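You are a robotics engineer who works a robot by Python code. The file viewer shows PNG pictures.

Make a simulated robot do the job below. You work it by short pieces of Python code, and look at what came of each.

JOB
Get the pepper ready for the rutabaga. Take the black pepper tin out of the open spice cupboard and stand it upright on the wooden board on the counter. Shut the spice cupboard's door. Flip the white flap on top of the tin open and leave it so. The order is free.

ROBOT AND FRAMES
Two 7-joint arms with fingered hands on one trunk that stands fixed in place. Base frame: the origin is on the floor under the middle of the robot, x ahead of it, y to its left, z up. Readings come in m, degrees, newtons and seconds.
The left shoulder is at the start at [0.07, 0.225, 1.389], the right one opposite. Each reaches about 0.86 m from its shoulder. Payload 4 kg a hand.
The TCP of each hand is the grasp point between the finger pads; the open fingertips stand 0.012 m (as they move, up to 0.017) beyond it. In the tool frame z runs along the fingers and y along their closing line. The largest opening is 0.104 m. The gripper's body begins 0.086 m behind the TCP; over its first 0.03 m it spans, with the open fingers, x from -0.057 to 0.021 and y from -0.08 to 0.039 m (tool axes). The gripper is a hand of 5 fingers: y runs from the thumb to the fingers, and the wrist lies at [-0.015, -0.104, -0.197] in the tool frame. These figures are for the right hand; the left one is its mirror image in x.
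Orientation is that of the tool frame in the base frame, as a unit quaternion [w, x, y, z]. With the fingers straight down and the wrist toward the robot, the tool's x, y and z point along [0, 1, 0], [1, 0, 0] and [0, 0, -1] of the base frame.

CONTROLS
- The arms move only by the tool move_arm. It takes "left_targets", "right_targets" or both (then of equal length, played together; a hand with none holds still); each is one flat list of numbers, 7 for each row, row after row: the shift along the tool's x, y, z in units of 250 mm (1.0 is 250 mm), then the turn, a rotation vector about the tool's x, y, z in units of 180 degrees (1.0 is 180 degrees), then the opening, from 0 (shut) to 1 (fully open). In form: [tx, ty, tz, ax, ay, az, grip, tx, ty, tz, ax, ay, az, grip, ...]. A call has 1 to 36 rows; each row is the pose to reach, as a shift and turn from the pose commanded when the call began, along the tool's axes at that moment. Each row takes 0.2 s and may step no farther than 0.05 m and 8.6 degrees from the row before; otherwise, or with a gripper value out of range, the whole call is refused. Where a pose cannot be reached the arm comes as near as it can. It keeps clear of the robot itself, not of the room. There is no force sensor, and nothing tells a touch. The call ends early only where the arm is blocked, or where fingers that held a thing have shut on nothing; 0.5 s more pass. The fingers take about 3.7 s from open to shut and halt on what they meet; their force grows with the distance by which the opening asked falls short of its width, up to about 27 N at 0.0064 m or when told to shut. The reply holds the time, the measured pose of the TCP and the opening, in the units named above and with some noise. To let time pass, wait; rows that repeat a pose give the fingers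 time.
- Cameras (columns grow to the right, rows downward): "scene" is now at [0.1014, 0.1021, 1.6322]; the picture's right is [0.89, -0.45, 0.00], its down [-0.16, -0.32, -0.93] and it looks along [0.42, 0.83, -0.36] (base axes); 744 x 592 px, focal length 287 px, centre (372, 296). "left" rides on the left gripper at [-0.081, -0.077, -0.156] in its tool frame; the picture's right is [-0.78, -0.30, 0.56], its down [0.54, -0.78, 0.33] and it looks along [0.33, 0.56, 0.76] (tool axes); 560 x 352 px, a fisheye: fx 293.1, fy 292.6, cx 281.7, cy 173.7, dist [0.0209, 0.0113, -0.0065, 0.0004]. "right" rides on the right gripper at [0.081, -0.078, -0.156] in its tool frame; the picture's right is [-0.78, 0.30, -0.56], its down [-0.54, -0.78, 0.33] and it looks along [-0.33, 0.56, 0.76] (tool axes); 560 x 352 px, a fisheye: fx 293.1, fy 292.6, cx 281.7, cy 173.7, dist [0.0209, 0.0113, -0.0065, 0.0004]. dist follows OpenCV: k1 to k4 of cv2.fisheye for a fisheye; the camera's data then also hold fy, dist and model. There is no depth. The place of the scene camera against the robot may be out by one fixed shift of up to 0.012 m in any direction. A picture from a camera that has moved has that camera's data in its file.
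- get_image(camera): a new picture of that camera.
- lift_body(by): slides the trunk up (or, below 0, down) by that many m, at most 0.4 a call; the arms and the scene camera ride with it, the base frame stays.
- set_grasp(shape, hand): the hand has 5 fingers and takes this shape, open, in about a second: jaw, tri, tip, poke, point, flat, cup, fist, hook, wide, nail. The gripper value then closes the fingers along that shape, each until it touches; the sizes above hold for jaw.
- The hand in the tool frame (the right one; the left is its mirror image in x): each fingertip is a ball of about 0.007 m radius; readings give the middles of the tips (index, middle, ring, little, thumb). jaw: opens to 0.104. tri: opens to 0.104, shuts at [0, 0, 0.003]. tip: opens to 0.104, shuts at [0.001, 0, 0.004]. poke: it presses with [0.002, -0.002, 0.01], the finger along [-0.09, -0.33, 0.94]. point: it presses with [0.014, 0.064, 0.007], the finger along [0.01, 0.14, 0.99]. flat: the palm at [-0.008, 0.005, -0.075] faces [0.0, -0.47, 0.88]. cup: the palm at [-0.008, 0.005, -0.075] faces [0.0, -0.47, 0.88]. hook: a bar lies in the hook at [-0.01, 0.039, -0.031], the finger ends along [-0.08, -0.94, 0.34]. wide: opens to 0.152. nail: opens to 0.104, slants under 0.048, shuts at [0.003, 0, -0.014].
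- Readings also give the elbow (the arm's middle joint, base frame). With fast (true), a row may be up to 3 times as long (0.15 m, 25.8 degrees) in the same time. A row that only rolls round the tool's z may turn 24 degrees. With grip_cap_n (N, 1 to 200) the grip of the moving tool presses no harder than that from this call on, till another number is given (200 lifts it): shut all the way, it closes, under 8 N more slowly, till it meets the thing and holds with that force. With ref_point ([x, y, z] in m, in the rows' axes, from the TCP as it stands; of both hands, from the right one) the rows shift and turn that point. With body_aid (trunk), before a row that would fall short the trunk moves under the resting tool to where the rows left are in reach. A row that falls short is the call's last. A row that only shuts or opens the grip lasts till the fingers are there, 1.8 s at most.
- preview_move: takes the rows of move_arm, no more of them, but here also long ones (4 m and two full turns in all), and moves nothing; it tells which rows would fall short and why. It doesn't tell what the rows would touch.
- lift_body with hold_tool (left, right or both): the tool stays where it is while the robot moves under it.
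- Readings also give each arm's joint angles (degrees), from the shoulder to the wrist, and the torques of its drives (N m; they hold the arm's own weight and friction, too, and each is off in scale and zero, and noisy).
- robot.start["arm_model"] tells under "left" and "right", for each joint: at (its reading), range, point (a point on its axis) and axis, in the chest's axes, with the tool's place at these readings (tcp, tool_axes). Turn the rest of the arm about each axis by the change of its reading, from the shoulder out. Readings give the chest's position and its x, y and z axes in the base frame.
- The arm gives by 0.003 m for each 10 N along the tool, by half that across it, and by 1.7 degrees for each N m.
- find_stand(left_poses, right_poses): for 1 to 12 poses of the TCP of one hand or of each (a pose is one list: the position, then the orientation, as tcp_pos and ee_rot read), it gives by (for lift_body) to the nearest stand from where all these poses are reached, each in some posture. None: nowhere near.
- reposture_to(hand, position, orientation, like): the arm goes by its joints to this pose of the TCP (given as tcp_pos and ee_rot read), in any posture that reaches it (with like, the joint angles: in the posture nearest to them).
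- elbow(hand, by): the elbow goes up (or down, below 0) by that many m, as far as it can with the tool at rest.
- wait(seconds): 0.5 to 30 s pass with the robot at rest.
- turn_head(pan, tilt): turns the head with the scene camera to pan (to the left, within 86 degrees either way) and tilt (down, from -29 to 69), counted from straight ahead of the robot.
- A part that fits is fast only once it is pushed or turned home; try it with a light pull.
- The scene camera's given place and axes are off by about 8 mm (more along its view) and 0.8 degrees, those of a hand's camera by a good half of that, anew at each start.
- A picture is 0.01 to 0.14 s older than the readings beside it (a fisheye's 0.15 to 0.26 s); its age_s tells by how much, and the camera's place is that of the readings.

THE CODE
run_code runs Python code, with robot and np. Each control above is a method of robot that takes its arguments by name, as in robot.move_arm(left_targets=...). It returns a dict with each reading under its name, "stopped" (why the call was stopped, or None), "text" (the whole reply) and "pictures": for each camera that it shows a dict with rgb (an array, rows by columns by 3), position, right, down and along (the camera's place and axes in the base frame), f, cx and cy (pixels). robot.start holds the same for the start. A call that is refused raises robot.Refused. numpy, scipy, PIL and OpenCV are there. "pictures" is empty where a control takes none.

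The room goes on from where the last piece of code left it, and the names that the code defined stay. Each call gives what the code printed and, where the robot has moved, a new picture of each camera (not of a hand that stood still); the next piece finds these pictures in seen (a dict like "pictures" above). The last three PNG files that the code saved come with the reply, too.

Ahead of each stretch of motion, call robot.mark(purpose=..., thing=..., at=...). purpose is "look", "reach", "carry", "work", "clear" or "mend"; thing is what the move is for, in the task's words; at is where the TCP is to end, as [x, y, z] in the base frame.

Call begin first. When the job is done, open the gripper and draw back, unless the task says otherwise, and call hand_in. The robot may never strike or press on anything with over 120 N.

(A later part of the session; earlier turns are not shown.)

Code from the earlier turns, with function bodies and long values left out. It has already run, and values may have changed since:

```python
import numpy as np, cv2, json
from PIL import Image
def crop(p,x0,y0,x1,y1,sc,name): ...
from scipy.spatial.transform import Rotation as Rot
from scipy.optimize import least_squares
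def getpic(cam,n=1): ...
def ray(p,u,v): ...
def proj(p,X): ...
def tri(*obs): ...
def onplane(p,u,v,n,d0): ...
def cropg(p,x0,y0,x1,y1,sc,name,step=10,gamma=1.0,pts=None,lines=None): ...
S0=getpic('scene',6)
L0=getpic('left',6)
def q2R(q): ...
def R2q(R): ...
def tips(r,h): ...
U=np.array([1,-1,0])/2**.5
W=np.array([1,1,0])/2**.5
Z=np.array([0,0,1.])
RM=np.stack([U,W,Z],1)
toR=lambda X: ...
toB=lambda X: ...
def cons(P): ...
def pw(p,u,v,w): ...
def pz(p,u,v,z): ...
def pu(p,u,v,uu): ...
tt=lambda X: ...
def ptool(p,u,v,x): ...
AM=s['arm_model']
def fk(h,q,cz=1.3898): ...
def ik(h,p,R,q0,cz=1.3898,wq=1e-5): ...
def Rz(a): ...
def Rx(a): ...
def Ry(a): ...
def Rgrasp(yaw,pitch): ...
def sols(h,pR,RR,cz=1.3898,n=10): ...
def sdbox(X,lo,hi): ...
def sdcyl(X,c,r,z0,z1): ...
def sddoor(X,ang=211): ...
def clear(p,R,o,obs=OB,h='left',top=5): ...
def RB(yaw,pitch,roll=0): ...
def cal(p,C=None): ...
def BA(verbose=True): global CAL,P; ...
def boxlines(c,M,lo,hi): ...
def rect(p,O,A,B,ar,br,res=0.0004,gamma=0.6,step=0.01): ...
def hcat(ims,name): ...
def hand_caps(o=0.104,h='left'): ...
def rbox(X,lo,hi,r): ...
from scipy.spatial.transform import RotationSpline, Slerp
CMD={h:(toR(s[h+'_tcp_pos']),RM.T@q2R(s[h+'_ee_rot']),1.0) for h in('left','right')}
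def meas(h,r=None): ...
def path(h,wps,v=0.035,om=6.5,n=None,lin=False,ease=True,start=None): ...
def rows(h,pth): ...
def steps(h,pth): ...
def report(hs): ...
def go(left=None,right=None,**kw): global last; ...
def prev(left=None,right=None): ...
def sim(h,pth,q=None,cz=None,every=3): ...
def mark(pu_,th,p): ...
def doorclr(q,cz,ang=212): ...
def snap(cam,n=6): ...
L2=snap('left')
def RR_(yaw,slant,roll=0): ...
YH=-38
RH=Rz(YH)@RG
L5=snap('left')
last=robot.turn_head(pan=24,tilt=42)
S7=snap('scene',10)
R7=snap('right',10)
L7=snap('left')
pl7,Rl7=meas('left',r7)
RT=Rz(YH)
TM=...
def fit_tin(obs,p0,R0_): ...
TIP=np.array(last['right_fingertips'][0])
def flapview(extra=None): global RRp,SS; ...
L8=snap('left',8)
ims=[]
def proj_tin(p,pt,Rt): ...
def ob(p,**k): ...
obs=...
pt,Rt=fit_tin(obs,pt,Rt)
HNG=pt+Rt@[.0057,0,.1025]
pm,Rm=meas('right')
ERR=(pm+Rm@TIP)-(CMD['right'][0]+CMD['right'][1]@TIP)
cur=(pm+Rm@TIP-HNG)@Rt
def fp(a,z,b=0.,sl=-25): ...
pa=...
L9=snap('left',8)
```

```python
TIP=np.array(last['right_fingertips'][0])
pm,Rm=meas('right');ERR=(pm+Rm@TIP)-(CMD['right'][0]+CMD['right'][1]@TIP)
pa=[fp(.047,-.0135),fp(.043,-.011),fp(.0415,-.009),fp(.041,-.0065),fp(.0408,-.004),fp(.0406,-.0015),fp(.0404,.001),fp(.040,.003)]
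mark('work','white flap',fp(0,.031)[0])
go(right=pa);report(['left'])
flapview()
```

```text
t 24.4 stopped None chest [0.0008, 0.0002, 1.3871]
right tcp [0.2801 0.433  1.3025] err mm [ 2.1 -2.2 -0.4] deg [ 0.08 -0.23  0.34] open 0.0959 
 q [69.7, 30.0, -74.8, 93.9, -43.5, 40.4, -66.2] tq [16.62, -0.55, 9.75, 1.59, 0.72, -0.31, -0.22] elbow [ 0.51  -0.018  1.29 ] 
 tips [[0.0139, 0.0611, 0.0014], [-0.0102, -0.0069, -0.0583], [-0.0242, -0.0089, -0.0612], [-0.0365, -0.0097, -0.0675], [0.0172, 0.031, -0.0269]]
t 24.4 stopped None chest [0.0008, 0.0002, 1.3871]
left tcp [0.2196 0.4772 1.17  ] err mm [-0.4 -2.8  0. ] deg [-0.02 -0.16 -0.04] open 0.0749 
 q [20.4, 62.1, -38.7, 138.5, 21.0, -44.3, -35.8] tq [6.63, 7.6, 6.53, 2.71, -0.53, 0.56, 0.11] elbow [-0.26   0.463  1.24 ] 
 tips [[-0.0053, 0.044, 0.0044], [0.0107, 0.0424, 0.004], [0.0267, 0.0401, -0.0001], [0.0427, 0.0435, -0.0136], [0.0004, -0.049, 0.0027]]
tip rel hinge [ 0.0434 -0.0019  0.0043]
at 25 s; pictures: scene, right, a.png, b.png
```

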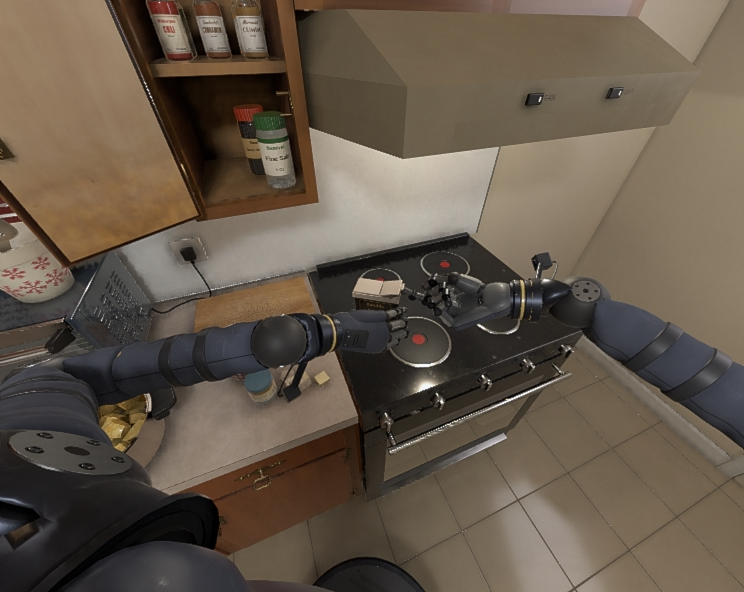

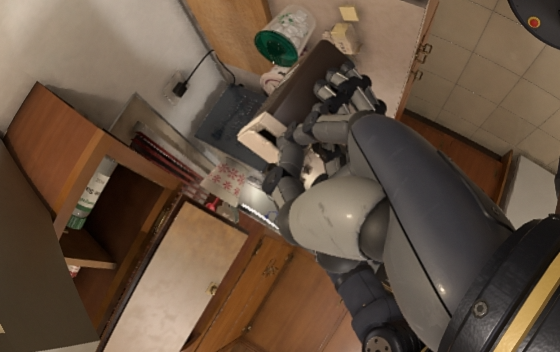

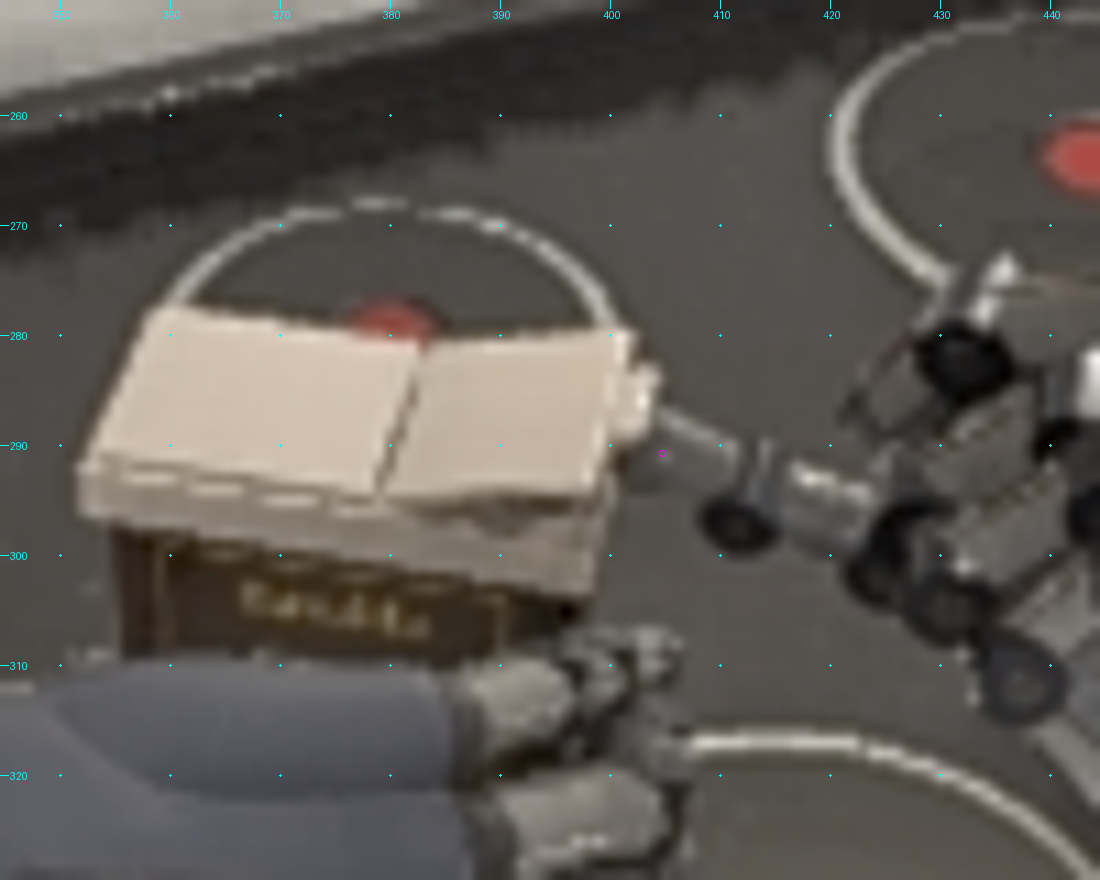

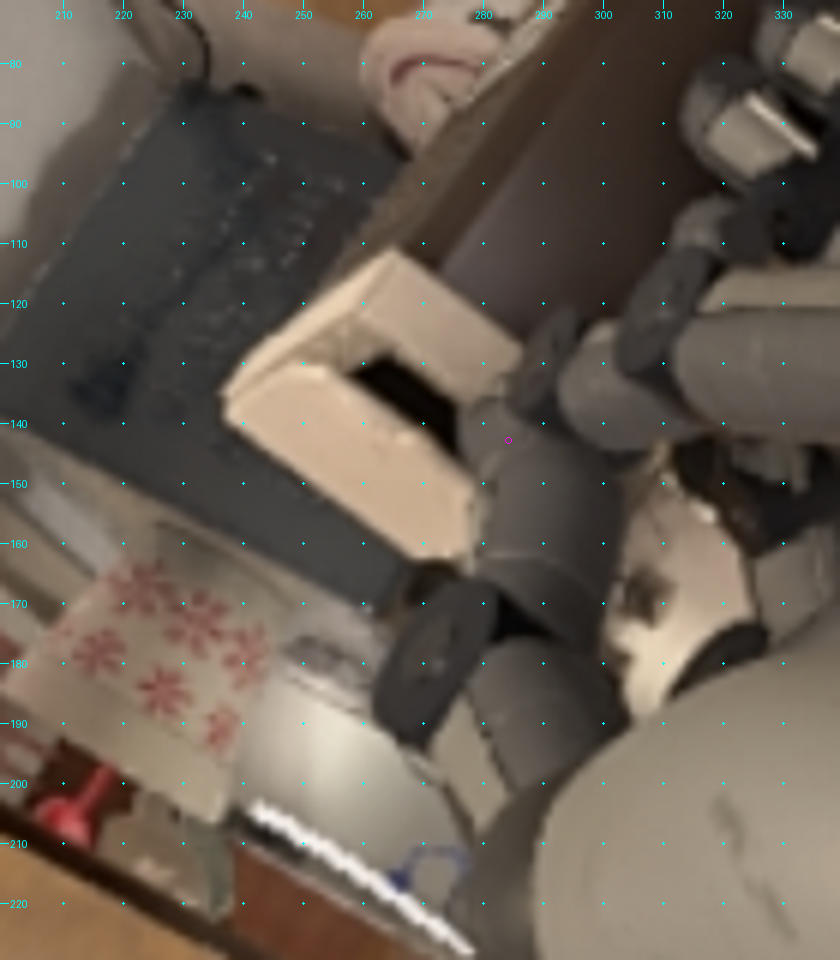

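```python
arc=[(.040,.006),(.0365,.0105),(.0325,.0155),(.0275,.0205),(.0215,.025),(.015,.0285),(.009,.0305),(.004,.031)]
pa=[fp(a-.0025,z,.001,sl) for (a,z),sl in zip(arc,np.linspace(-24,-8,len(arc)))]
go(right=pa);report(['left'])
flapview()
```

```text
t 26.6 stopped None chest [0.0007, 0.0008, 1.3871]
right tcp [0.2331 0.4714 1.336 ] err mm [-1.4  1.8 -1.1] deg [ 0.21 -0.14  0.05] open 0.0959 
 q [90.8, 21.6, -86.6, 91.6, -52.5, 41.5, -43.1] tq [17.74, -0.19, 9.41, -0.1, 0.32, -0.71, -0.13] elbow [0.506 0.039 1.392] 
 tips [[0.0139, 0.0622, -0.0004], [-0.0102, -0.0069, -0.0583], [-0.0242, -0.0089, -0.0612], [-0.0365, -0.0097, -0.0675], [0.0172, 0.031, -0.0269]]
t 26.6 stopped None chest [0.0007, 0.0008, 1.3871]
left tcp [0.2193 0.4776 1.1701] err mm [-0.7 -2.4  0.1] deg [-0.14 -0.06 -0.04] open 0.0749 
 q [20.6, 62.1, -38.8, 138.5, 21.1, -44.5, -35.9] tq [6.41, 8.71, 7.0, 2.95, -0.62, 0.72, 0.12] elbow [-0.261  0.463  1.237] 
 tips [[-0.0053, 0.044, 0.0044], [0.0107, 0.0424, 0.004], [0.0267, 0.0401, -0.0001], [0.0427, 0.0435, -0.0136], [0.0004, -0.049, 0.0027]]
tip rel hinge [0.0009 0.0007 0.0299]
at 27 s; pictures: scene, right, a.png, b.png
```

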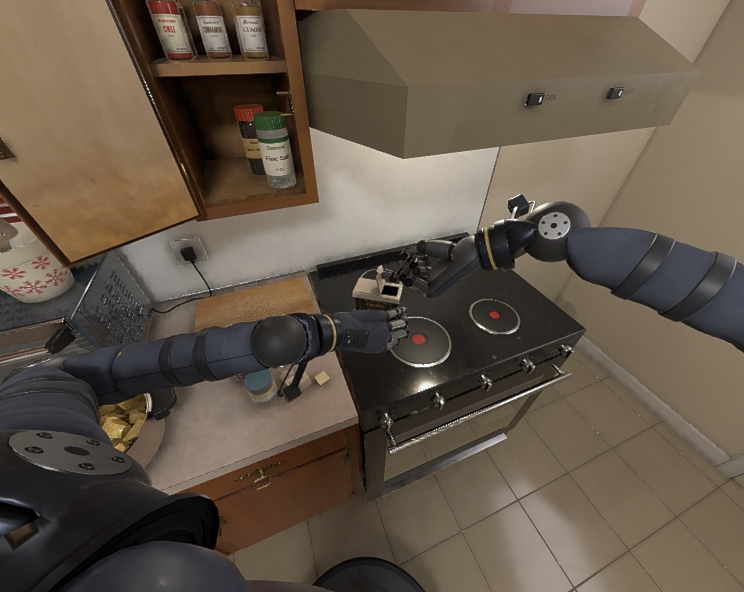

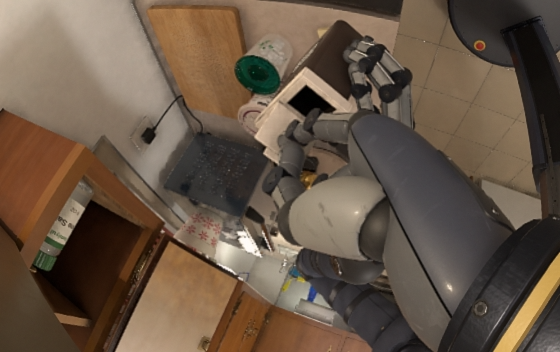

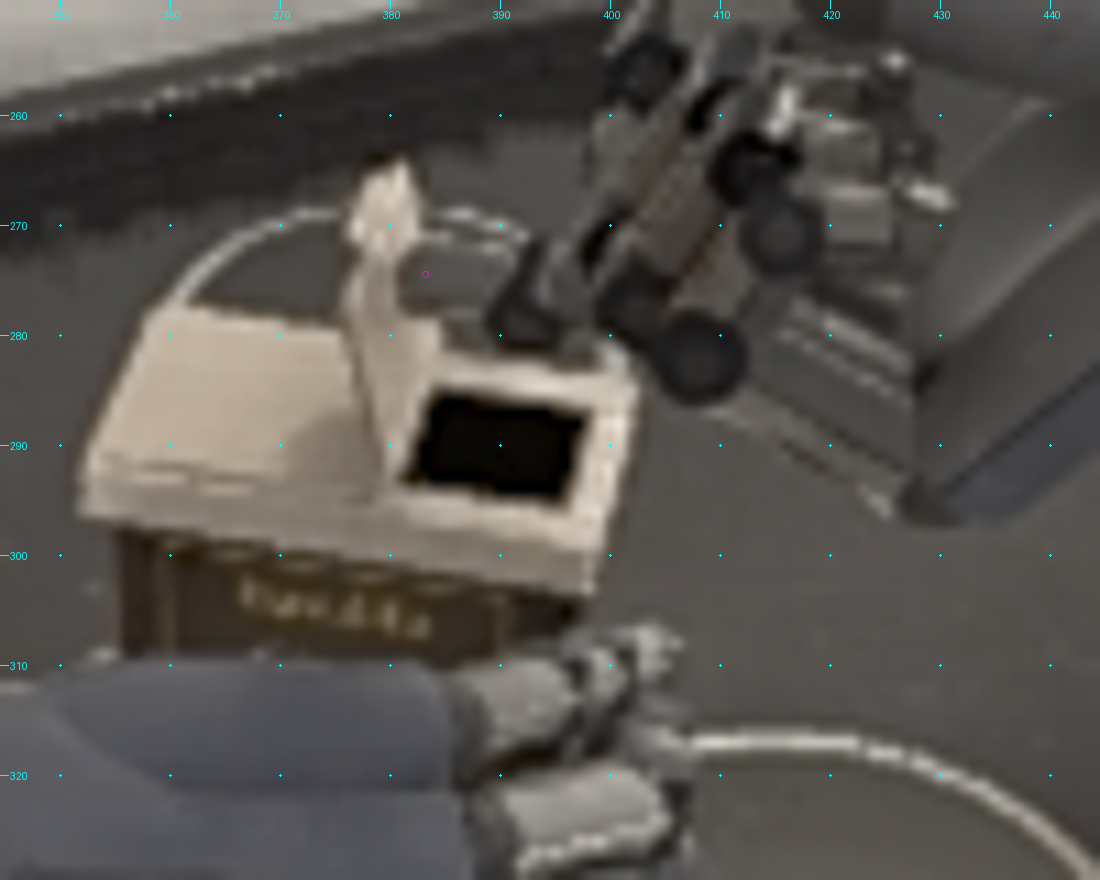

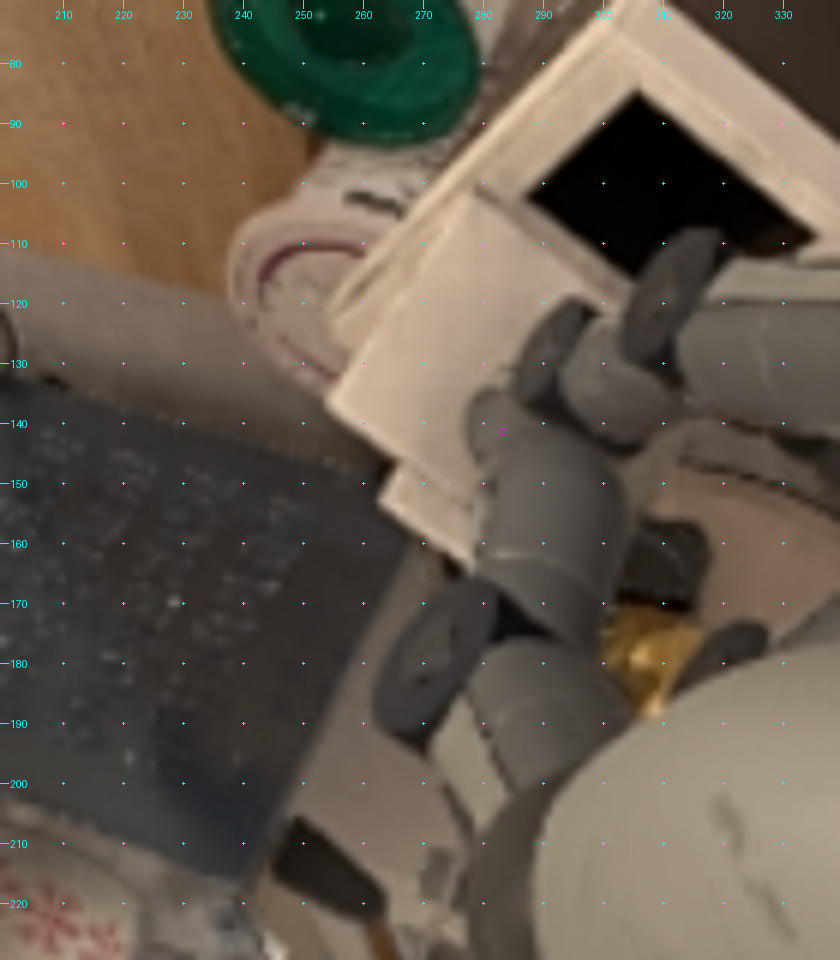

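```python
pa=[fp(-.001,.0308,.001,-8),fp(-.003,.0305,.001,-8)]
go(right=pa)
pa=[fp(.005,.032,0,-8),fp(.025,.035,-.002,-8),fp(.055,.038,-.006,-8),fp(.085,.04,-.012,-8),fp(.105,.04,-.017,-8),fp(.113,.04,-.02,-8)]
mark('clear','white flap',pa[-1][0])
go(right=pa);report(['left']);r10=last
S10=snap('scene',10);R10=snap('right',10);L10=snap('left',8)
cropg(cal(S10),340,250,420,330,12,'a.png',step=5,gamma=.8)
c=proj(cal(R10),toB(pt+[0,0,.07])).astype(int);print(c)
cropg(cal(R10),c[0]-65,c[1]-65,c[0]+65,c[1]+65,8,'b.png',step=10,gamma=.9)
cropg(cal(L10),170,150,360,352,5,'c.png',step=10,gamma=.5)
```

```text
t 27.5 stopped None chest [0.0008, 0.0002, 1.3871]
right tcp [0.2311 0.4718 1.337 ] err mm [ 0.3 -0.2  0.2] deg [ 0.27 -0.07  0.05] open 0.0959 
 q [90.8, 21.0, -86.8, 91.4, -52.7, 41.2, -42.9] tq [16.88, -0.49, 9.91, -0.61, 0.42, -0.56, -0.21] elbow [0.504 0.041 1.396] 
 tips [[0.0131, 0.0631, -0.0003], [-0.0102, -0.0069, -0.0583], [-0.0242, -0.0089, -0.0612], [-0.0365, -0.0097, -0.0675], [0.0172, 0.031, -0.0269]]
t 29.1 stopped None chest [0.0011, -0.0012, 1.3915]
right tcp [0.3147 0.3906 1.3421] err mm [-0.9  0.7 -2. ] deg [ 0.28 -0.08  0.22] open 0.0959 
 q [87.2, 38.5, -81.7, 99.1, -48.3, 50.1, -50.7] tq [15.75, -0.36, 9.66, -0.23, 0.6, -0.45, -0.21] elbow [ 0.534 -0.054  1.382] 
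 tips [[0.0131, 0.0631, -0.0003], [-0.0102, -0.0069, -0.0583], [-0.0242, -0.0089, -0.0612], [-0.0365, -0.0097, -0.0675], [0.0172, 0.031, -0.0269]]
t 29.1 stopped None chest [0.0011, -0.0012, 1.3915]
left tcp [0.2198 0.4772 1.1703] err mm [-0.2 -2.8  0.3] deg [ 0.09 -0.04 -0.08] open 0.0749 
 q [19.8, 61.9, -39.0, 138.1, 20.1, -43.8, -35.9] tq [6.39, 7.95, 6.84, 3.03, -0.72, 0.57, 0.14] elbow [-0.26   0.462  1.24 ] 
 tips [[-0.0053, 0.044, 0.0044], [0.0107, 0.0424, 0.004], [0.0267, 0.0401, -0.0001], [0.0433, 0.0426, -0.0138], [0.0004, -0.049, 0.0027]]
[250 129]
at 29 s; pictures: scene, right, a.png, b.png, c.png
```

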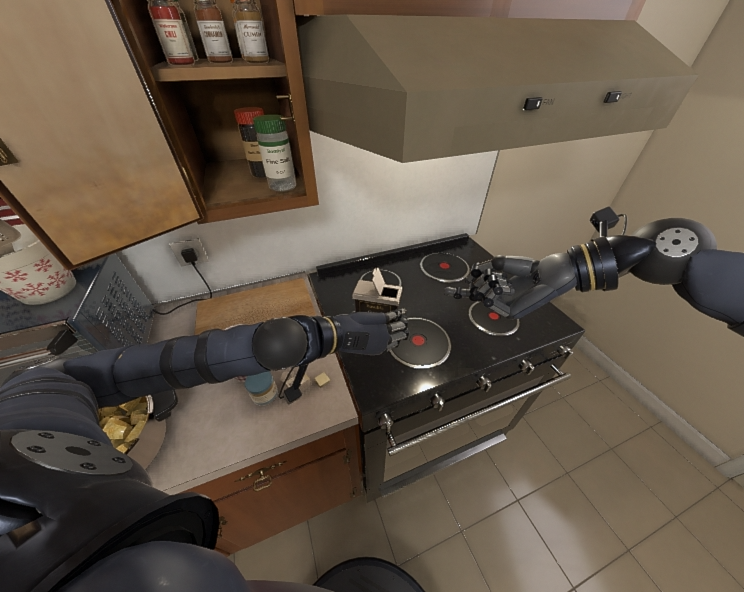

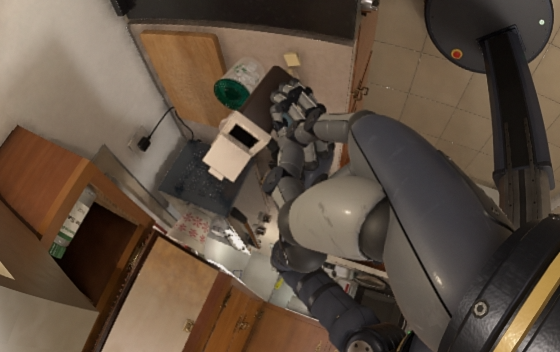

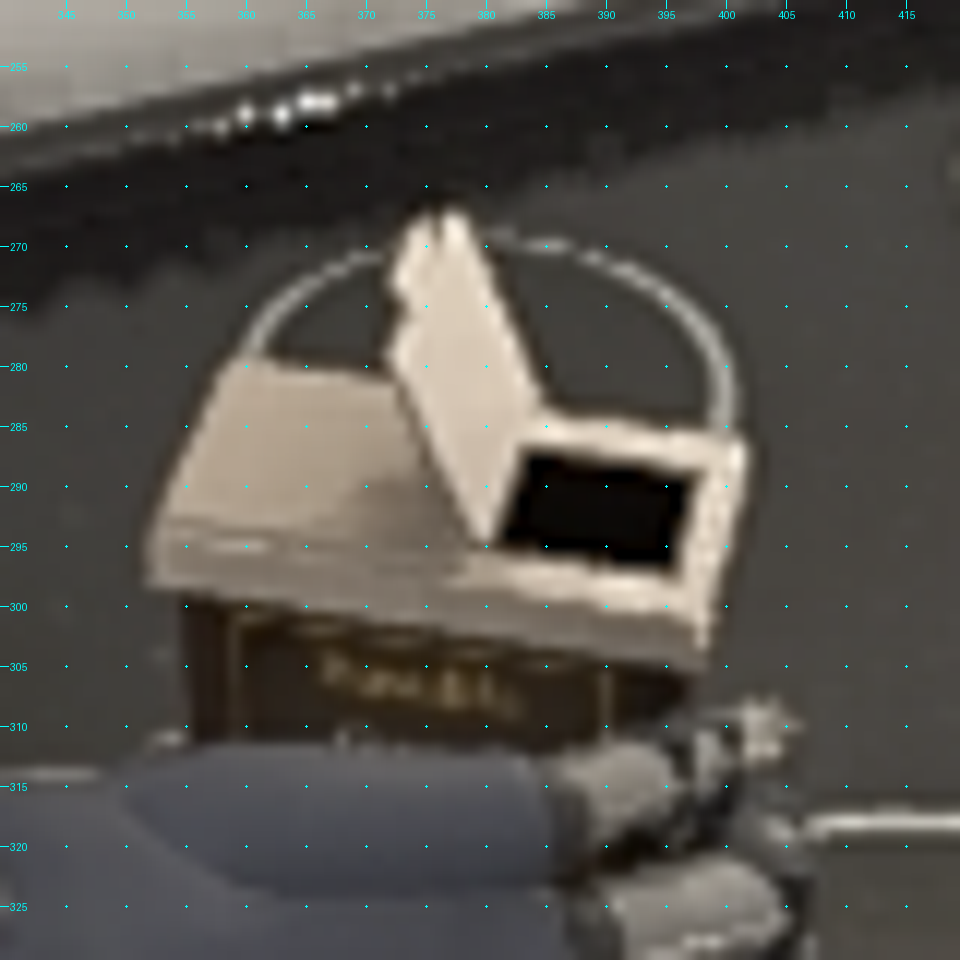

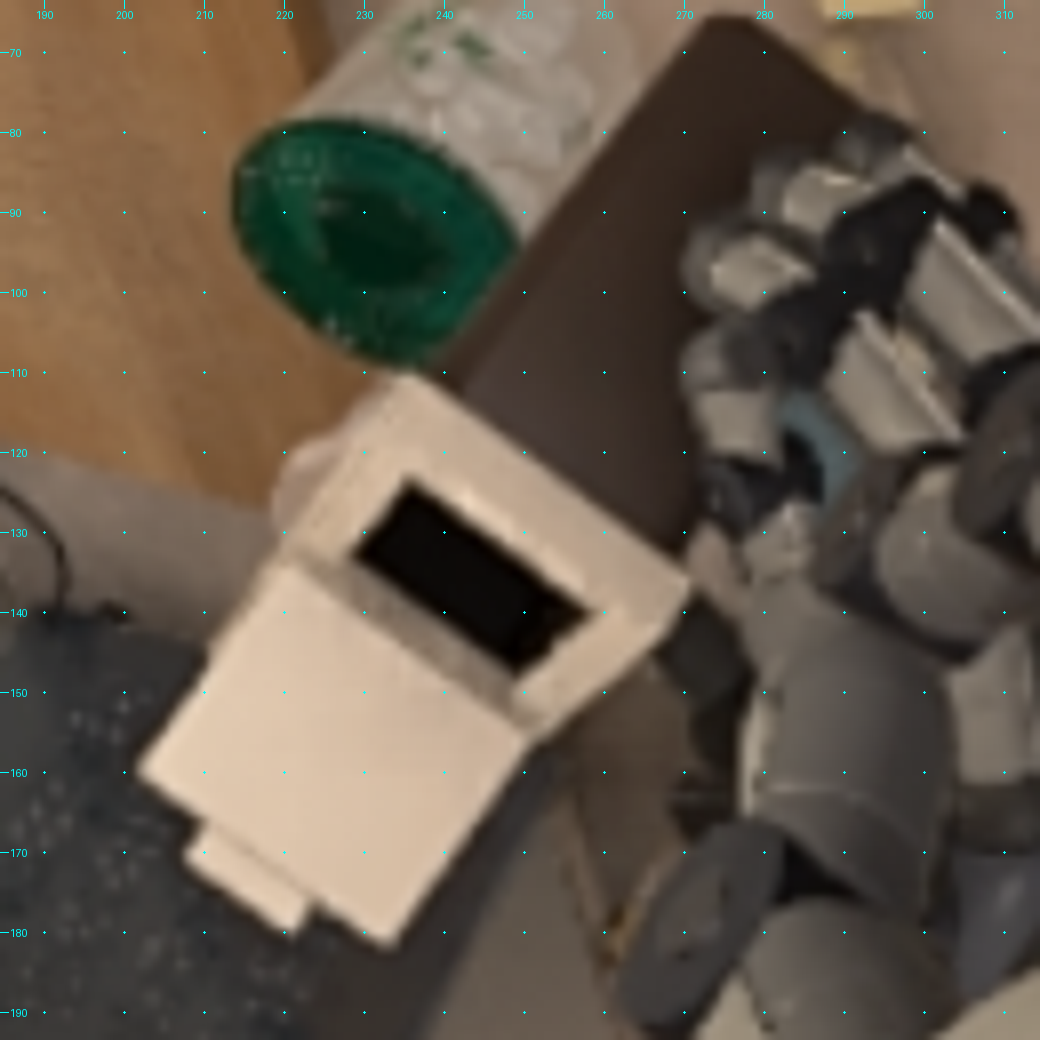

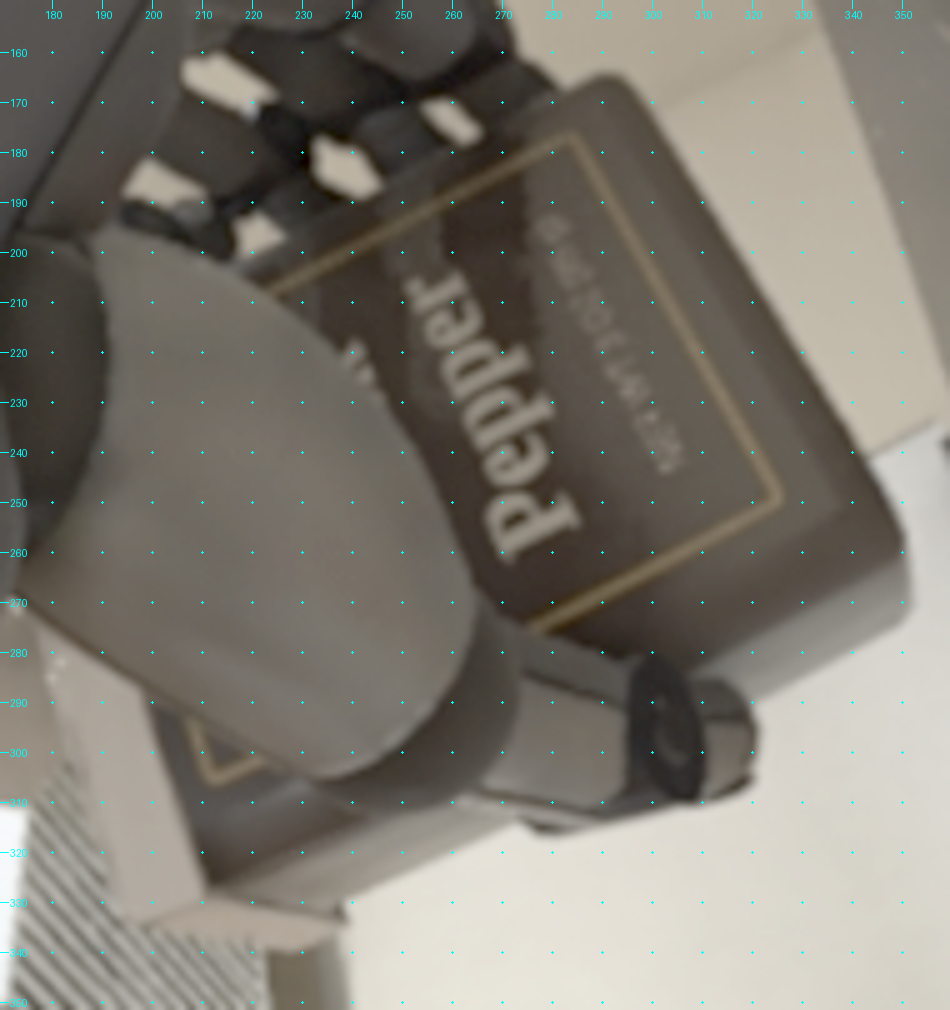

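```python
obs=ob(S10,t_fl=(358.3,279),t_nl=(352,292.5),b_nr=(398.3,305.5),b_nl=(351.7,298.3))+ob(R10,b_fr=(235.5,109.7),b_nr=(270.7,136))+ob(L10,lab_br=(283.8,176.7),lab_bl=(325.5,249),lab_tl=(212,305.8),b_nl=(211.5,327.5))
pt,Rt=fit_tin(obs,pt,Rt);pl,Rl=meas('left',r10)
print((pt-pl)@RT,np.degrees(Rot.from_matrix(RT.T@Rt).as_rotvec()))
tb=toR(tri((cal(S10),374,271),(cal(R10),214.3,175.3))[0]);d=(tb-pt)@Rt-[.0057,0,.104];print('flap',d,np.degrees(np.arctan2(d[2],d[0])))
TINp=Rl.T@(pt-pl);TINR=Rl.T@Rt
hcat([rect(cal(p),Z*.936,U,W,(0.0,.17),(.70,1.02),res=.0005,step=.02,gamma=.9) for p in(L2,S10,R7,R10)],'a.png')
hcat([rect(cal(p),Z*1.0,U,W,(-.42,.0),(.45,.85),res=.0008,step=.02,gamma=.8) for p in(L0,S0,R7)],'b.png')
```

```text
res [0.1 0.4 0.3 0.2 0.1 0.  0.3 0.2 0.8 1.1 1.2 0.6 0.1 0.1 0.2 0.2 1.3 1.1 0.5 0.8]
[-0.0029  0.0089 -0.0284] [-3.5361 -0.1886  3.9389]
flap [-0.0126 -0.0001  0.0383] 108.18815618985963
at 29 s; pictures: a.png, b.png
```

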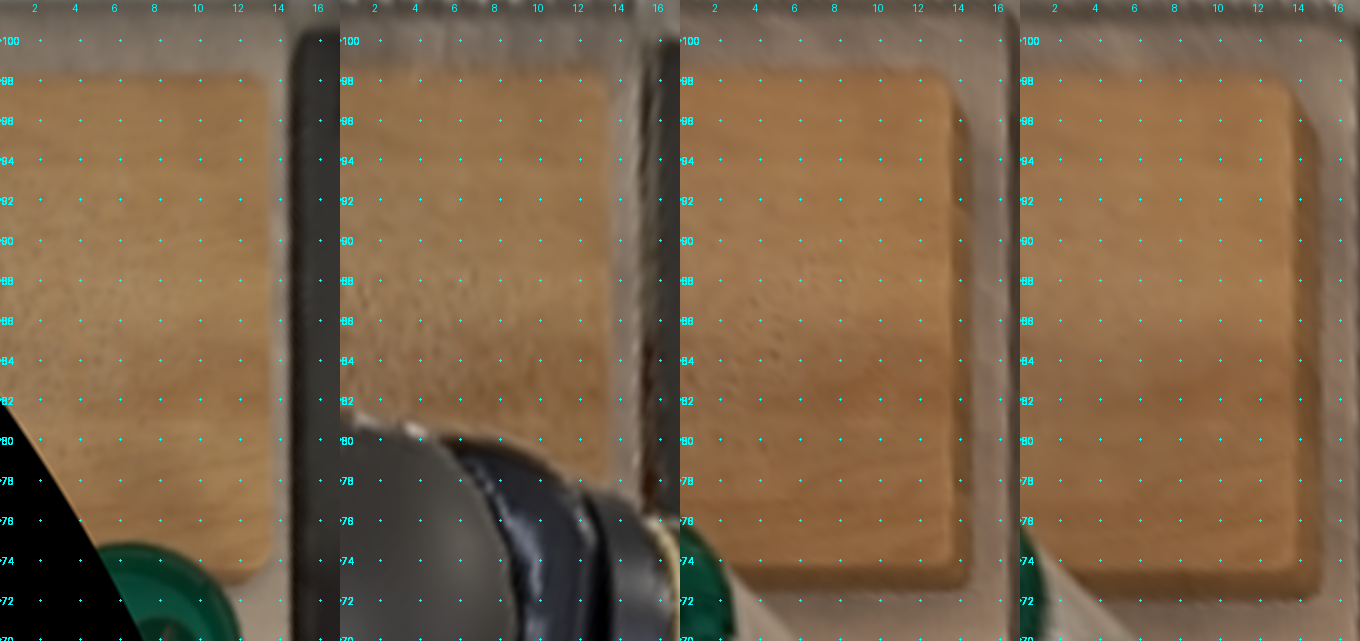

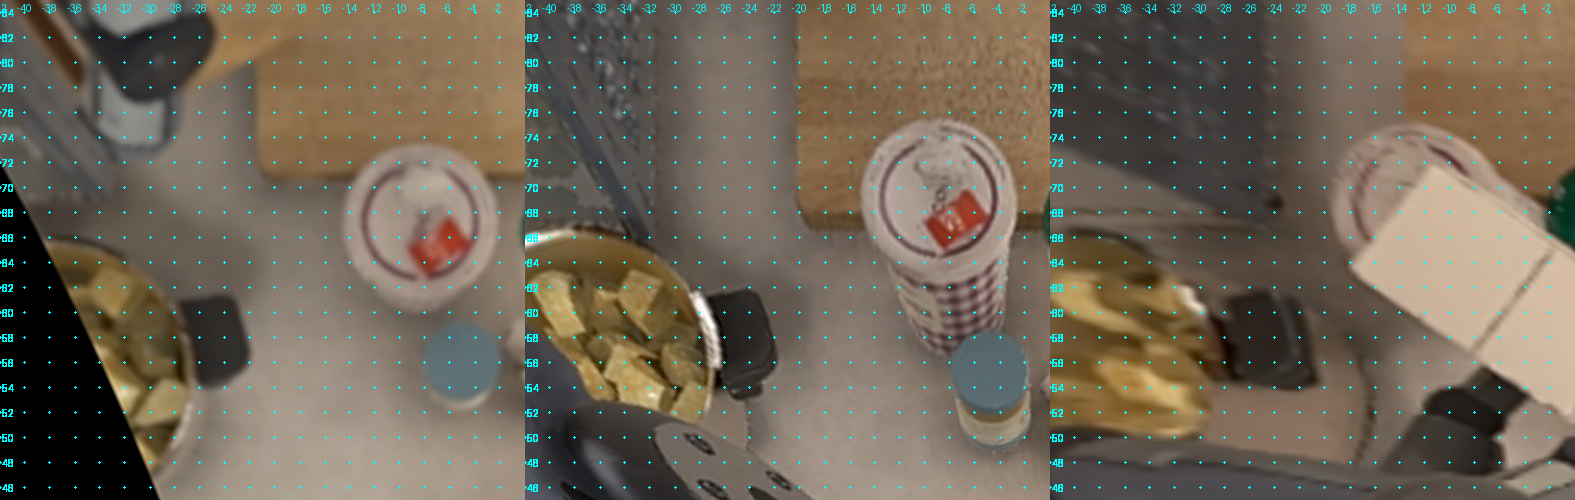

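```python
ZB=.935
OC={'board':lambda X:sdbox(X,[-.222,.735,.9],[.136,.986,ZB]),'counter':lambda X:sdbox(X,[-1,.39,.5],[1,1.05,.92]),
'yog':lambda X:sdcyl(X,[-.084,.661],.06,.9,1.04),'green':lambda X:sdcyl(X,[.043,.662],.048,.9,1.02),'blue':lambda X:sdcyl(X,[-.049,.565],.034,.9,.99),
'pot':lambda X:sdcyl(X,[-.385,.55],.122,.9,1.015),'handle':lambda X:sdbox(X,[-.28,.535,.97],[-.215,.62,1.005]),'oven':lambda X:sdbox(X,[-.9,.66,.9],[-.35,1.05,1.18]),'door':lambda X:sddoor(X,212),'cup':lambda X:sdbox(X,[-.068,.735,1.315],[.185,1.04,2.2])}
Rtin=Rz(-17)@Rx(-.5)
RP=Rtin@TINR.T;TP=np.array([-.066,.85,ZB]);PP=TP-RP@TINp
print(PP,[(round(a*1000,1),b,c) for a,b,c in clear(PP,RP,.08,OC,top=8)])
pc=path('left',[(np.array([.07,.665,1.14]),Slerp([0,1],Rot.from_matrix([RH,RP]))(.6).as_matrix(),0),(PP+[.012,-.016,.105],RP,0),(PP+[0,0,.05],RP,0),(PP+[0,0,.018],RP,0)],v=.032)
print(steps('left',pc));sim('left',pc)
for p,R,g in pc:print(p.round(3),[(round(a*1000),b,c) for a,b,c in clear(p,R,.08,OC,top=2)])
prev(left=pc+[(PP,RP,0)])
```

```text
[-0.0669  0.8392  0.9628] [(8.2, 'index', 'board'), (13.6, 'palm1', 'yog'), (15.7, 'wrist', 'yog'), (17.6, 'cam', 'counter'), (23.2, 'index', 'counter'), (23.5, 'middle', 'board'), (24.1, 'index', 'yog'), (25.0, 'palm2', 'yog')]
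(20, np.float64(0.0342), np.float64(1.31))
0 [ 19.  64. -38. 137.  21. -42. -35.] e0.000 elb [-0.27  0.46  1.25] wr [0.036 0.406 1.279]
3 [  8.  79. -30. 133.  17. -26. -25.] e0.000 elb [-0.32  0.46  1.32] wr [-0.011  0.459  1.271]
6 [  2.  93. -32. 123. -24. -13.  23.] e0.001 elb [-0.33  0.45  1.4 ] wr [-0.061  0.516  1.256]
9 [ 13.  95. -47. 111. -89. -11.  90.] e0.001 elb [-0.34  0.45  1.41] wr [-0.111  0.574  1.237]
12 [   0.   92.  -37.   92. -135.  -19.  137.] e0.000 elb [-0.33  0.45  1.39] wr [-0.167  0.642  1.21 ]
15 [   9.   82.  -41.   73. -160.  -26.  157.] e0.000 elb [-0.32  0.46  1.33] wr [-0.204  0.69   1.168]
18 [  21.   69.  -55.   53. -163.  -36.  155.] e0.000 elb [-0.28  0.46  1.27] wr [-0.216  0.706  1.09 ]
19 [  22.   68.  -55.   50. -163.  -37.  154.] e0.000 elb [-0.28  0.46  1.27] wr [-0.216  0.706  1.081]
[0.214 0.487 1.17 ] [(207, 'thumb', 'green'), (223, 'cam', 'blue')]
[0.201 0.504 1.169] [(192, 'thumb', 'green'), (211, 'cam', 'blue')]
[0.181 0.527 1.167] [(173, 'thumb', 'green'), (194, 'cam', 'blue')]
[0.162 0.551 1.164] [(156, 'thumb', 'green'), (179, 'cam', 'blue')]
[0.143 0.574 1.16 ] [(142, 'thumb', 'green'), (166, 'cam', 'blue')]
[0.124 0.598 1.155] [(133, 'thumb', 'green'), (149, 'cam', 'yog')]
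[0.106 0.621 1.15 ] [(128, 'thumb', 'green'), (130, 'cam', 'yog')]
[0.087 0.644 1.145] [(112, 'cam', 'yog'), (114, 'index', 'green')]
[0.069 0.667 1.14 ] [(96, 'cam', 'yog'), (100, 'wrist', 'door')]
[0.049 0.691 1.134] [(82, 'cam', 'yog'), (85, 'wrist', 'door')]
[0.029 0.717 1.126] [(69, 'cam', 'yog'), (74, 'wrist', 'door')]
[0.008 0.743 1.118] [(59, 'cam', 'yog'), (71, 'wrist', 'door')]
[-0.011  0.767  1.108] [(51, 'cam', 'yog'), (74, 'index', 'yog')]
[-0.029  0.79   1.097] [(46, 'cam', 'yog'), (62, 'index', 'yog')]
[-0.044  0.809  1.083] [(44, 'cam', 'yog'), (50, 'palm1', 'yog')]
[-0.055  0.823  1.068] [(38, 'palm1', 'yog'), (39, 'index', 'yog')]
[-0.063  0.834  1.043] [(22, 'palm1', 'yog'), (25, 'index', 'yog')]
[-0.067  0.839  1.011] [(14, 'palm1', 'yog'), (24, 'index', 'yog')]
[-0.067  0.839  0.99 ] [(14, 'palm1', 'yog'), (22, 'wrist', 'yog')]
[-0.067  0.839  0.981] [(14, 'palm1', 'yog'), (19, 'wrist', 'yog')]
every row is in reach
left fingertips at the last pose, as now bent (base frame): [[0.564, 0.601, 0.951], [0.569, 0.603, 0.966], [0.571, 0.604, 0.983], [0.568, 0.597, 1.002], [0.527, 0.684, 0.968]]
at 29 s; pictures: scene
```

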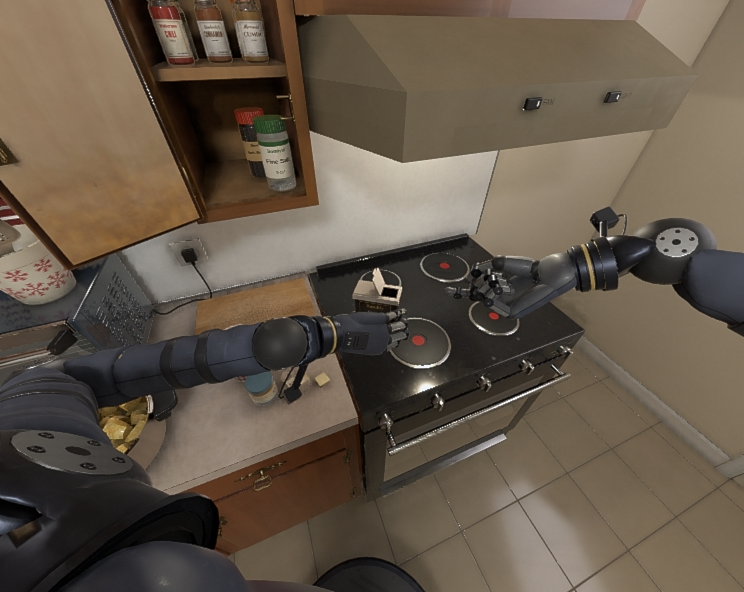

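```python
def fkj(h,q,cz):
    m=AM[h];T=np.eye(3);t=np.zeros(3);pts=[];ax=[]
    for i in range(7):
        p=np.array(m['point'][i]);a=np.array(m['axis'][i]);a=a/np.linalg.norm(a)
        pts.append(T@p+t);ax.append(T@a)
        th=np.radians(q[i]-m['at'][i]);K=np.array([[0,-a[2],a[1]],[a[2],0,-a[0]],[-a[1],a[0],0]])
        Ri=np.eye(3)+np.sin(th)*K+(1-np.cos(th))*K@K
        t=T@(p-Ri@p)+t;T=T@Ri
    c=np.array([0.0005,0,cz]);p=T@np.array(m['tcp'])+t+c;pts=np.array(pts)+c;ax=np.array(ax)
    return p,T@np.array(m['tool_axes']).T,pts,np.vstack([np.cross(ax,p-pts).T,ax.T])
def track(h,pth,q=None,cz=None):
    q=np.array(q if q is not None else last[h+'_joint angles'],float);cz=cz or last['chest position'][2];out=[]
    rg=np.array(AM[h]['range'],float)
    for p,R,g in pth:
        for it in range(4):
            pp,RR,pts,J=fkj(h,q,cz);E=RM@R@RR.T
            e=np.concatenate([toB(p)-pp,.5*np.array([E[2,1]-E[1,2],E[0,2]-E[2,0],E[1,0]-E[0,1]])])
            q=np.clip(q+np.degrees(J.T@np.linalg.solve(J@J.T+1e-5*np.eye(6),e*(.5 if it==0 else 1))),rg[:,0],rg[:,1])
        out.append((q.copy(),toR(pts),np.linalg.norm(e)))
    return out
def armclr(pts,obs):
    X=np.vstack([np.linspace(pts[4]+(pts[4]-pts[5])*.45,pts[5],12),np.linspace(pts[2],pts[3],5)])
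    return min((float(f(X).min())-.055,n) for n,f in obs.items())
Rtin=Rz(-19)@Rx(-.5)
RP=Rtin@TINR.T;TP=np.array([-.062,.856,ZB]);PP=TP-RP@TINp
def carry(ym,pm_,q=None,cz=None):
    pc=path('left',[(np.array(pm_),Rz(ym)@RP,0),(PP+[.012,-.016,.105],RP,0),(PP+[0,0,.05],RP,0),(PP+[0,0,.018],RP,0)],v=.032)
    tr_=track('left',pc,q,cz);Q=np.array([t[0] for t in tr_])
    return pc,'clr %.3f %s  min|q6| %.0f maxstep %.0f'%(*min(armclr(t[1],OC) for t in tr_),np.abs(Q[:,5]).min(),np.abs(np.diff(Q,axis=0)).max()),Q[-1].round(0),tr_[-1][1][3].round(2)
for pm_ in((.07,.665,1.14),(.13,.70,1.14),(.16,.72,1.17),(.13,.70,1.10),(.0,.62,1.12)):
    for ym in(-20,-6,10):print(pm_,ym,*carry(ym,pm_)[1:])
def elb(q,dz,h='left'):
    q=np.array(q,float);cz=last['chest position'][2];p0,R0_,pts,_=fkj(h,q,cz);zt=pts[3][2]+dz
    def f(x):
        p,R,pts,_=fkj(h,x,cz);return np.concatenate([p-p0,.3*Rot.from_matrix(R@R0_.T).as_rotvec(),[pts[3][2]-zt]])
    return least_squares(f,q).x
for dz in(-.04,-.07,-.1):
    q=elb(last['left_joint angles'],dz);print('elbow',dz,q.round(0),*carry(-6,(.09,.68,1.14),q)[1:])
```

```text
(0.07, 0.665, 1.14) -20 clr -0.002 door  min|q6| 1 maxstep 80 [  27.   66.  -61.   46. -164.  -41.  156.] [-0.26  0.47  1.26]
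(0.07, 0.665, 1.14) -6 clr 0.002 door  min|q6| 13 maxstep 33 [  27.   66.  -61.   46. -164.  -41.  156.] [-0.26  0.47  1.26]
(0.07, 0.665, 1.14) 10 clr 0.038 door  min|q6| 1 maxstep 13 [ 12.  58. -19.  46. -26.  42.  -6.] [-0.27  0.44  1.22]
(0.13, 0.7, 1.14) -20 clr 0.011 door  min|q6| 6 maxstep 44 [  10.   52.   -2.   46.  134.  -46. -172.] [-0.26  0.43  1.19]
(0.13, 0.7, 1.14) -6 clr 0.000 door  min|q6| 2 maxstep 21 [  48.   68. -100.   46.   43.   45.  -35.] [-0.25  0.49  1.29]
(0.13, 0.7, 1.14) 10 clr 0.023 door  min|q6| 3 maxstep 9 [ 17.  63. -37.  46.  -6.  40. -15.] [-0.27  0.46  1.24]
(0.16, 0.72, 1.17) -20 clr -0.001 door  min|q6| 12 maxstep 27 [  10.   52.   -2.   46.  134.  -46. -172.] [-0.26  0.43  1.19]
(0.16, 0.72, 1.17) -6 clr 0.005 door  min|q6| 7 maxstep 31 [  10.   52.   -2.   46.  134.  -46. -172.] [-0.26  0.43  1.19]
(0.16, 0.72, 1.17) 10 clr -0.001 door  min|q6| 1 maxstep 20 [ 33.  68. -73.  46.  25.  42. -28.] [-0.26  0.48  1.27]
(0.13, 0.7, 1.1) -20 clr -0.009 door  min|q6| 2 maxstep 40 [  63.   65. -130.   46.   63.   51.  -41.] [-0.22  0.51  1.31]
(0.13, 0.7, 1.1) -6 clr 0.018 door  min|q6| 1 maxstep 9 [ 30.  67. -66.  46.  20.  41. -26.] [-0.26  0.47  1.27]
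(0.13, 0.7, 1.1) 10 clr 0.037 door  min|q6| 3 maxstep 9 [ 17.  63. -38.  46.  -5.  40. -15.] [-0.27  0.46  1.24]
(0.0, 0.62, 1.12) -20 clr 0.008 door  min|q6| 19 maxstep 54 [  27.   66.  -61.   46. -164.  -41.  156.] [-0.26  0.47  1.26]
(0.0, 0.62, 1.12) -6 clr 0.011 door  min|q6| 26 maxstep 45 [  27.   66.  -61.   46. -164.  -41.  156.] [-0.26  0.47  1.26]
(0.0, 0.62, 1.12) 10 clr 0.015 door  min|q6| 21 maxstep 28 [  27.   66.  -61.   46. -164.  -41.  156.] [-0.26  0.47  1.26]
elbow -0.04 [ 11.  55. -27. 138.  26. -47. -48.] clr -0.065 door  min|q6| 3 maxstep 10 [-66. 115.  -0.  65.  89.  65. -54.] [-0.21  0.52  1.44]
elbow -0.07 [  6.  48. -21. 138.  29. -51. -56.] clr -0.065 door  min|q6| 4 maxstep 21 [-66. 115.  -0.  65.  89.  65. -54.] [-0.21  0.52  1.44]
elbow -0.1 [  3.  41. -15. 138.  32. -55. -65.] clr 0.038 yog  min|q6| 10 maxstep 25 [  10.   46.   11.   46.  117.  -51. -172.] [-0.24  0.42  1.17]
at 29 s; pictures: none, as the robot has not moved
```

```python
res=[]
q_now=np.array(last['left_joint angles'])
for u_,w_ in((.08,.66),(.04,.66),(.02,.70),(.05,.72)):
  for z_ in(1.095,1.11,1.13):
    for ym in(0,8,16):
        o=[]
        for dq in(0,):
            pc=path('left',[(np.array([u_,w_,z_]),Rz(ym)@RP,0),(PP+[.012,-.016,.095],RP,0),(PP+[0,0,.05],RP,0),(PP+[0,0,.018],RP,0)],v=.032)
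            tr_=track('left',pc);Q=np.array([t[0] for t in tr_]);i=int(np.abs(Q[:,5]).argmin())
            res.append((round(min(armclr(t[1],OC) for t in tr_)[0],3),round(np.abs(np.diff(Q,axis=0)).max()),(u_,w_,z_,ym),i,tr_[i][1][5].round(2),Q[-1].round(0)))
for x in sorted(res,key=lambda x:-x[0])[:20]:print(x)
```

```text
(0.039, 10, (0.08, 0.66, 1.095, 0), 9, array([-0.1 ,  0.57,  1.19]), array([ 13.,  60., -26.,  46., -18.,  41.,  -9.]))
(0.039, 10, (0.08, 0.66, 1.095, 8), 10, array([-0.11,  0.58,  1.18]), array([ 13.,  59., -24.,  46., -20.,  41.,  -9.]))
(0.039, 10, (0.08, 0.66, 1.095, 16), 11, array([-0.13,  0.61,  1.18]), array([ 12.,  59., -23.,  46., -22.,  41.,  -8.]))
(0.039, 10, (0.08, 0.66, 1.11, 0), 9, array([-0.11,  0.57,  1.2 ]), array([ 13.,  59., -25.,  46., -19.,  41.,  -9.]))
(0.039, 10, (0.08, 0.66, 1.11, 8), 10, array([-0.11,  0.59,  1.19]), array([ 12.,  59., -23.,  46., -21.,  41.,  -8.]))
(0.039, 10, (0.08, 0.66, 1.11, 16), 11, array([-0.13,  0.61,  1.19]), array([ 12.,  59., -22.,  46., -23.,  42.,  -7.]))
(0.039, 12, (0.08, 0.66, 1.13, 0), 9, array([-0.11,  0.58,  1.22]), array([ 12.,  59., -22.,  46., -22.,  42.,  -8.]))
(0.039, 9, (0.08, 0.66, 1.13, 8), 10, array([-0.12,  0.59,  1.21]), array([ 12.,  58., -21.,  46., -24.,  42.,  -7.]))
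(0.039, 10, (0.08, 0.66, 1.13, 16), 11, array([-0.13,  0.61,  1.2 ]), array([ 12.,  58., -20.,  46., -25.,  42.,  -6.]))
(0.039, 15, (0.04, 0.66, 1.095, 0), 9, array([-0.13,  0.55,  1.19]), array([ 12.,  58., -20.,  46., -25.,  42.,  -6.]))
(0.039, 11, (0.04, 0.66, 1.095, 8), 11, array([-0.15,  0.6 ,  1.18]), array([ 11.,  58., -18.,  46., -27.,  42.,  -6.]))
(0.039, 10, (0.04, 0.66, 1.095, 16), 11, array([-0.14,  0.59,  1.18]), array([ 11.,  57., -17.,  46., -29.,  42.,  -5.]))
(0.039, 30, (0.04, 0.66, 1.11, 0), 9, array([-0.13,  0.55,  1.2 ]), array([ 11.,  57., -17.,  46., -29.,  42.,  -5.]))
(0.039, 16, (0.04, 0.66, 1.11, 8), 11, array([-0.15,  0.6 ,  1.19]), array([ 11.,  57., -17.,  46., -29.,  42.,  -5.]))
(0.039, 11, (0.04, 0.66, 1.11, 16), 11, array([-0.14,  0.59,  1.19]), array([ 11.,  56., -15.,  46., -31.,  43.,  -4.]))
(0.039, 21, (0.02, 0.7, 1.095, 0), 9, array([-0.12,  0.56,  1.2 ]), array([ 12.,  58., -20.,  46., -25.,  42.,  -7.]))
(0.039, 14, (0.02, 0.7, 1.095, 8), 11, array([-0.14,  0.6 ,  1.19]), array([ 11.,  58., -18.,  46., -27.,  42.,  -6.]))
(0.039, 12, (0.02, 0.7, 1.095, 16), 12, array([-0.15,  0.62,  1.18]), array([ 11.,  57., -17.,  46., -28.,  42.,  -5.]))
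(0.039, 24, (0.02, 0.7, 1.11, 8), 11, array([-0.14,  0.6 ,  1.2 ]), array([ 12.,  59., -23.,  46., -22.,  41.,  -8.]))
(0.039, 20, (0.02, 0.7, 1.11, 16), 12, array([-0.15,  0.62,  1.19]), array([ 11.,  56., -14.,  46., -32.,  43.,  -4.]))
at 29 s; pictures: none, as the robot has not moved
```

```python
EL=meas('left')[0]-CMD['left'][0];print(EL)
pc=path('left',[(np.array([.08,.66,1.108]),RP,0),(PP+[.012,-.016,.1],RP,0),(PP+[0,0,.05],RP,0),(PP+[0,0,.018],RP,0)],v=.032)
pc=[(p-EL*min(1,i/8),R,g) for i,(p,R,g) in enumerate(pc)]
def tinclr(p,R):
    X=np.array([[a,b,c] for a in np.linspace(-.041,.041,5) for b in(-.02,.02) for c in(0,.05)])@(R@TINR).T+p+R@TINp
    return min((round(float(f(X).min())*1000),n) for n,f in OC.items())
for p,R,g in pc[7:]:print(p.round(3),[(round(a*1000),b,c) for a,b,c in clear(p,R,.08,OC,top=1)],tinclr(p,R))
mark('carry','black pepper tin',PP)
go(left=pc[:12])
print(armclr(toR(fkj('left',last['left_joint angles'],last['chest position'][2])[2]),OC))
for q,pts,e in track('left',pc[12:]):print(q.round(0),armclr(pts,OC))
```

```text
[-0.0002 -0.0028  0.0003]
[0.088 0.652 1.111] [(83, 'index', 'green')] (63, 'green')
[0.069 0.677 1.104] [(67, 'cam', 'yog')] (56, 'green')
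[0.048 0.705 1.098] [(46, 'cam', 'yog')] (51, 'green')
[0.025 0.733 1.093] [(32, 'cam', 'yog')] (46, 'green')
[0.003 0.761 1.089] [(27, 'cam', 'yog')] (51, 'green')
[-0.017  0.788  1.083] [(27, 'cam', 'yog')] (69, 'green')
[-0.034  0.81   1.076] [(34, 'cam', 'yog')] (88, 'yog')
[-0.048  0.828  1.066] [(38, 'palm1', 'yog')] (100, 'yog')
[-0.058  0.841  1.046] [(30, 'palm1', 'yog')] (83, 'board')
[-0.063  0.848  1.012] [(24, 'palm1', 'yog')] (49, 'board')
[-0.063  0.848  0.99 ] [(23, 'palm1', 'yog')] (27, 'board')
[-0.063  0.848  0.981] [(23, 'palm1', 'yog')] (18, 'board')
t 32.1 stopped None chest [0.001, -0.0012, 1.3915]
left tcp [0.0045 0.7606 1.09  ] err mm [ 1.  -0.9  1.3] deg [0.16 0.03 0.01] open 0.0744 
 q [-23.6, 77.5, -0.9, 92.4, -4.4, 11.2, -6.5] tq [4.88, 15.66, 9.39, 1.13, 0.35, 0.19, 0.11] elbow [-0.346  0.429  1.319] 
 tips [[-0.0053, 0.044, 0.0044], [0.0107, 0.0424, 0.004], [0.0267, 0.0401, -0.0001], [0.0432, 0.0437, -0.0128], [0.001, -0.049, 0.0023]]
(0.05080169662777744, 'door')
[-17.  78.  -7.  85.  -5.  18.  -6.] (0.04765735960326253, 'door')
[ -9.  76. -13.  77.  -8.  23.  -4.] (0.051921867385057295, 'door')
[ -2.  74. -18.  70. -11.  28.  -3.] (0.05994610490551149, 'oven')
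[  5.  70. -22.  62. -15.  33.  -3.] (0.051268183262943516, 'oven')
[ 10.  64. -24.  52. -18.  38.  -5.] (0.0531289257137948, 'oven')
[ 13.  61. -25.  47. -19.  41.  -8.] (0.04386458858796787, 'yog')
[ 14.  59. -25.  44. -20.  42.  -9.] (0.039300358640267326, 'yog')
at 32 s; pictures: scene, left
```

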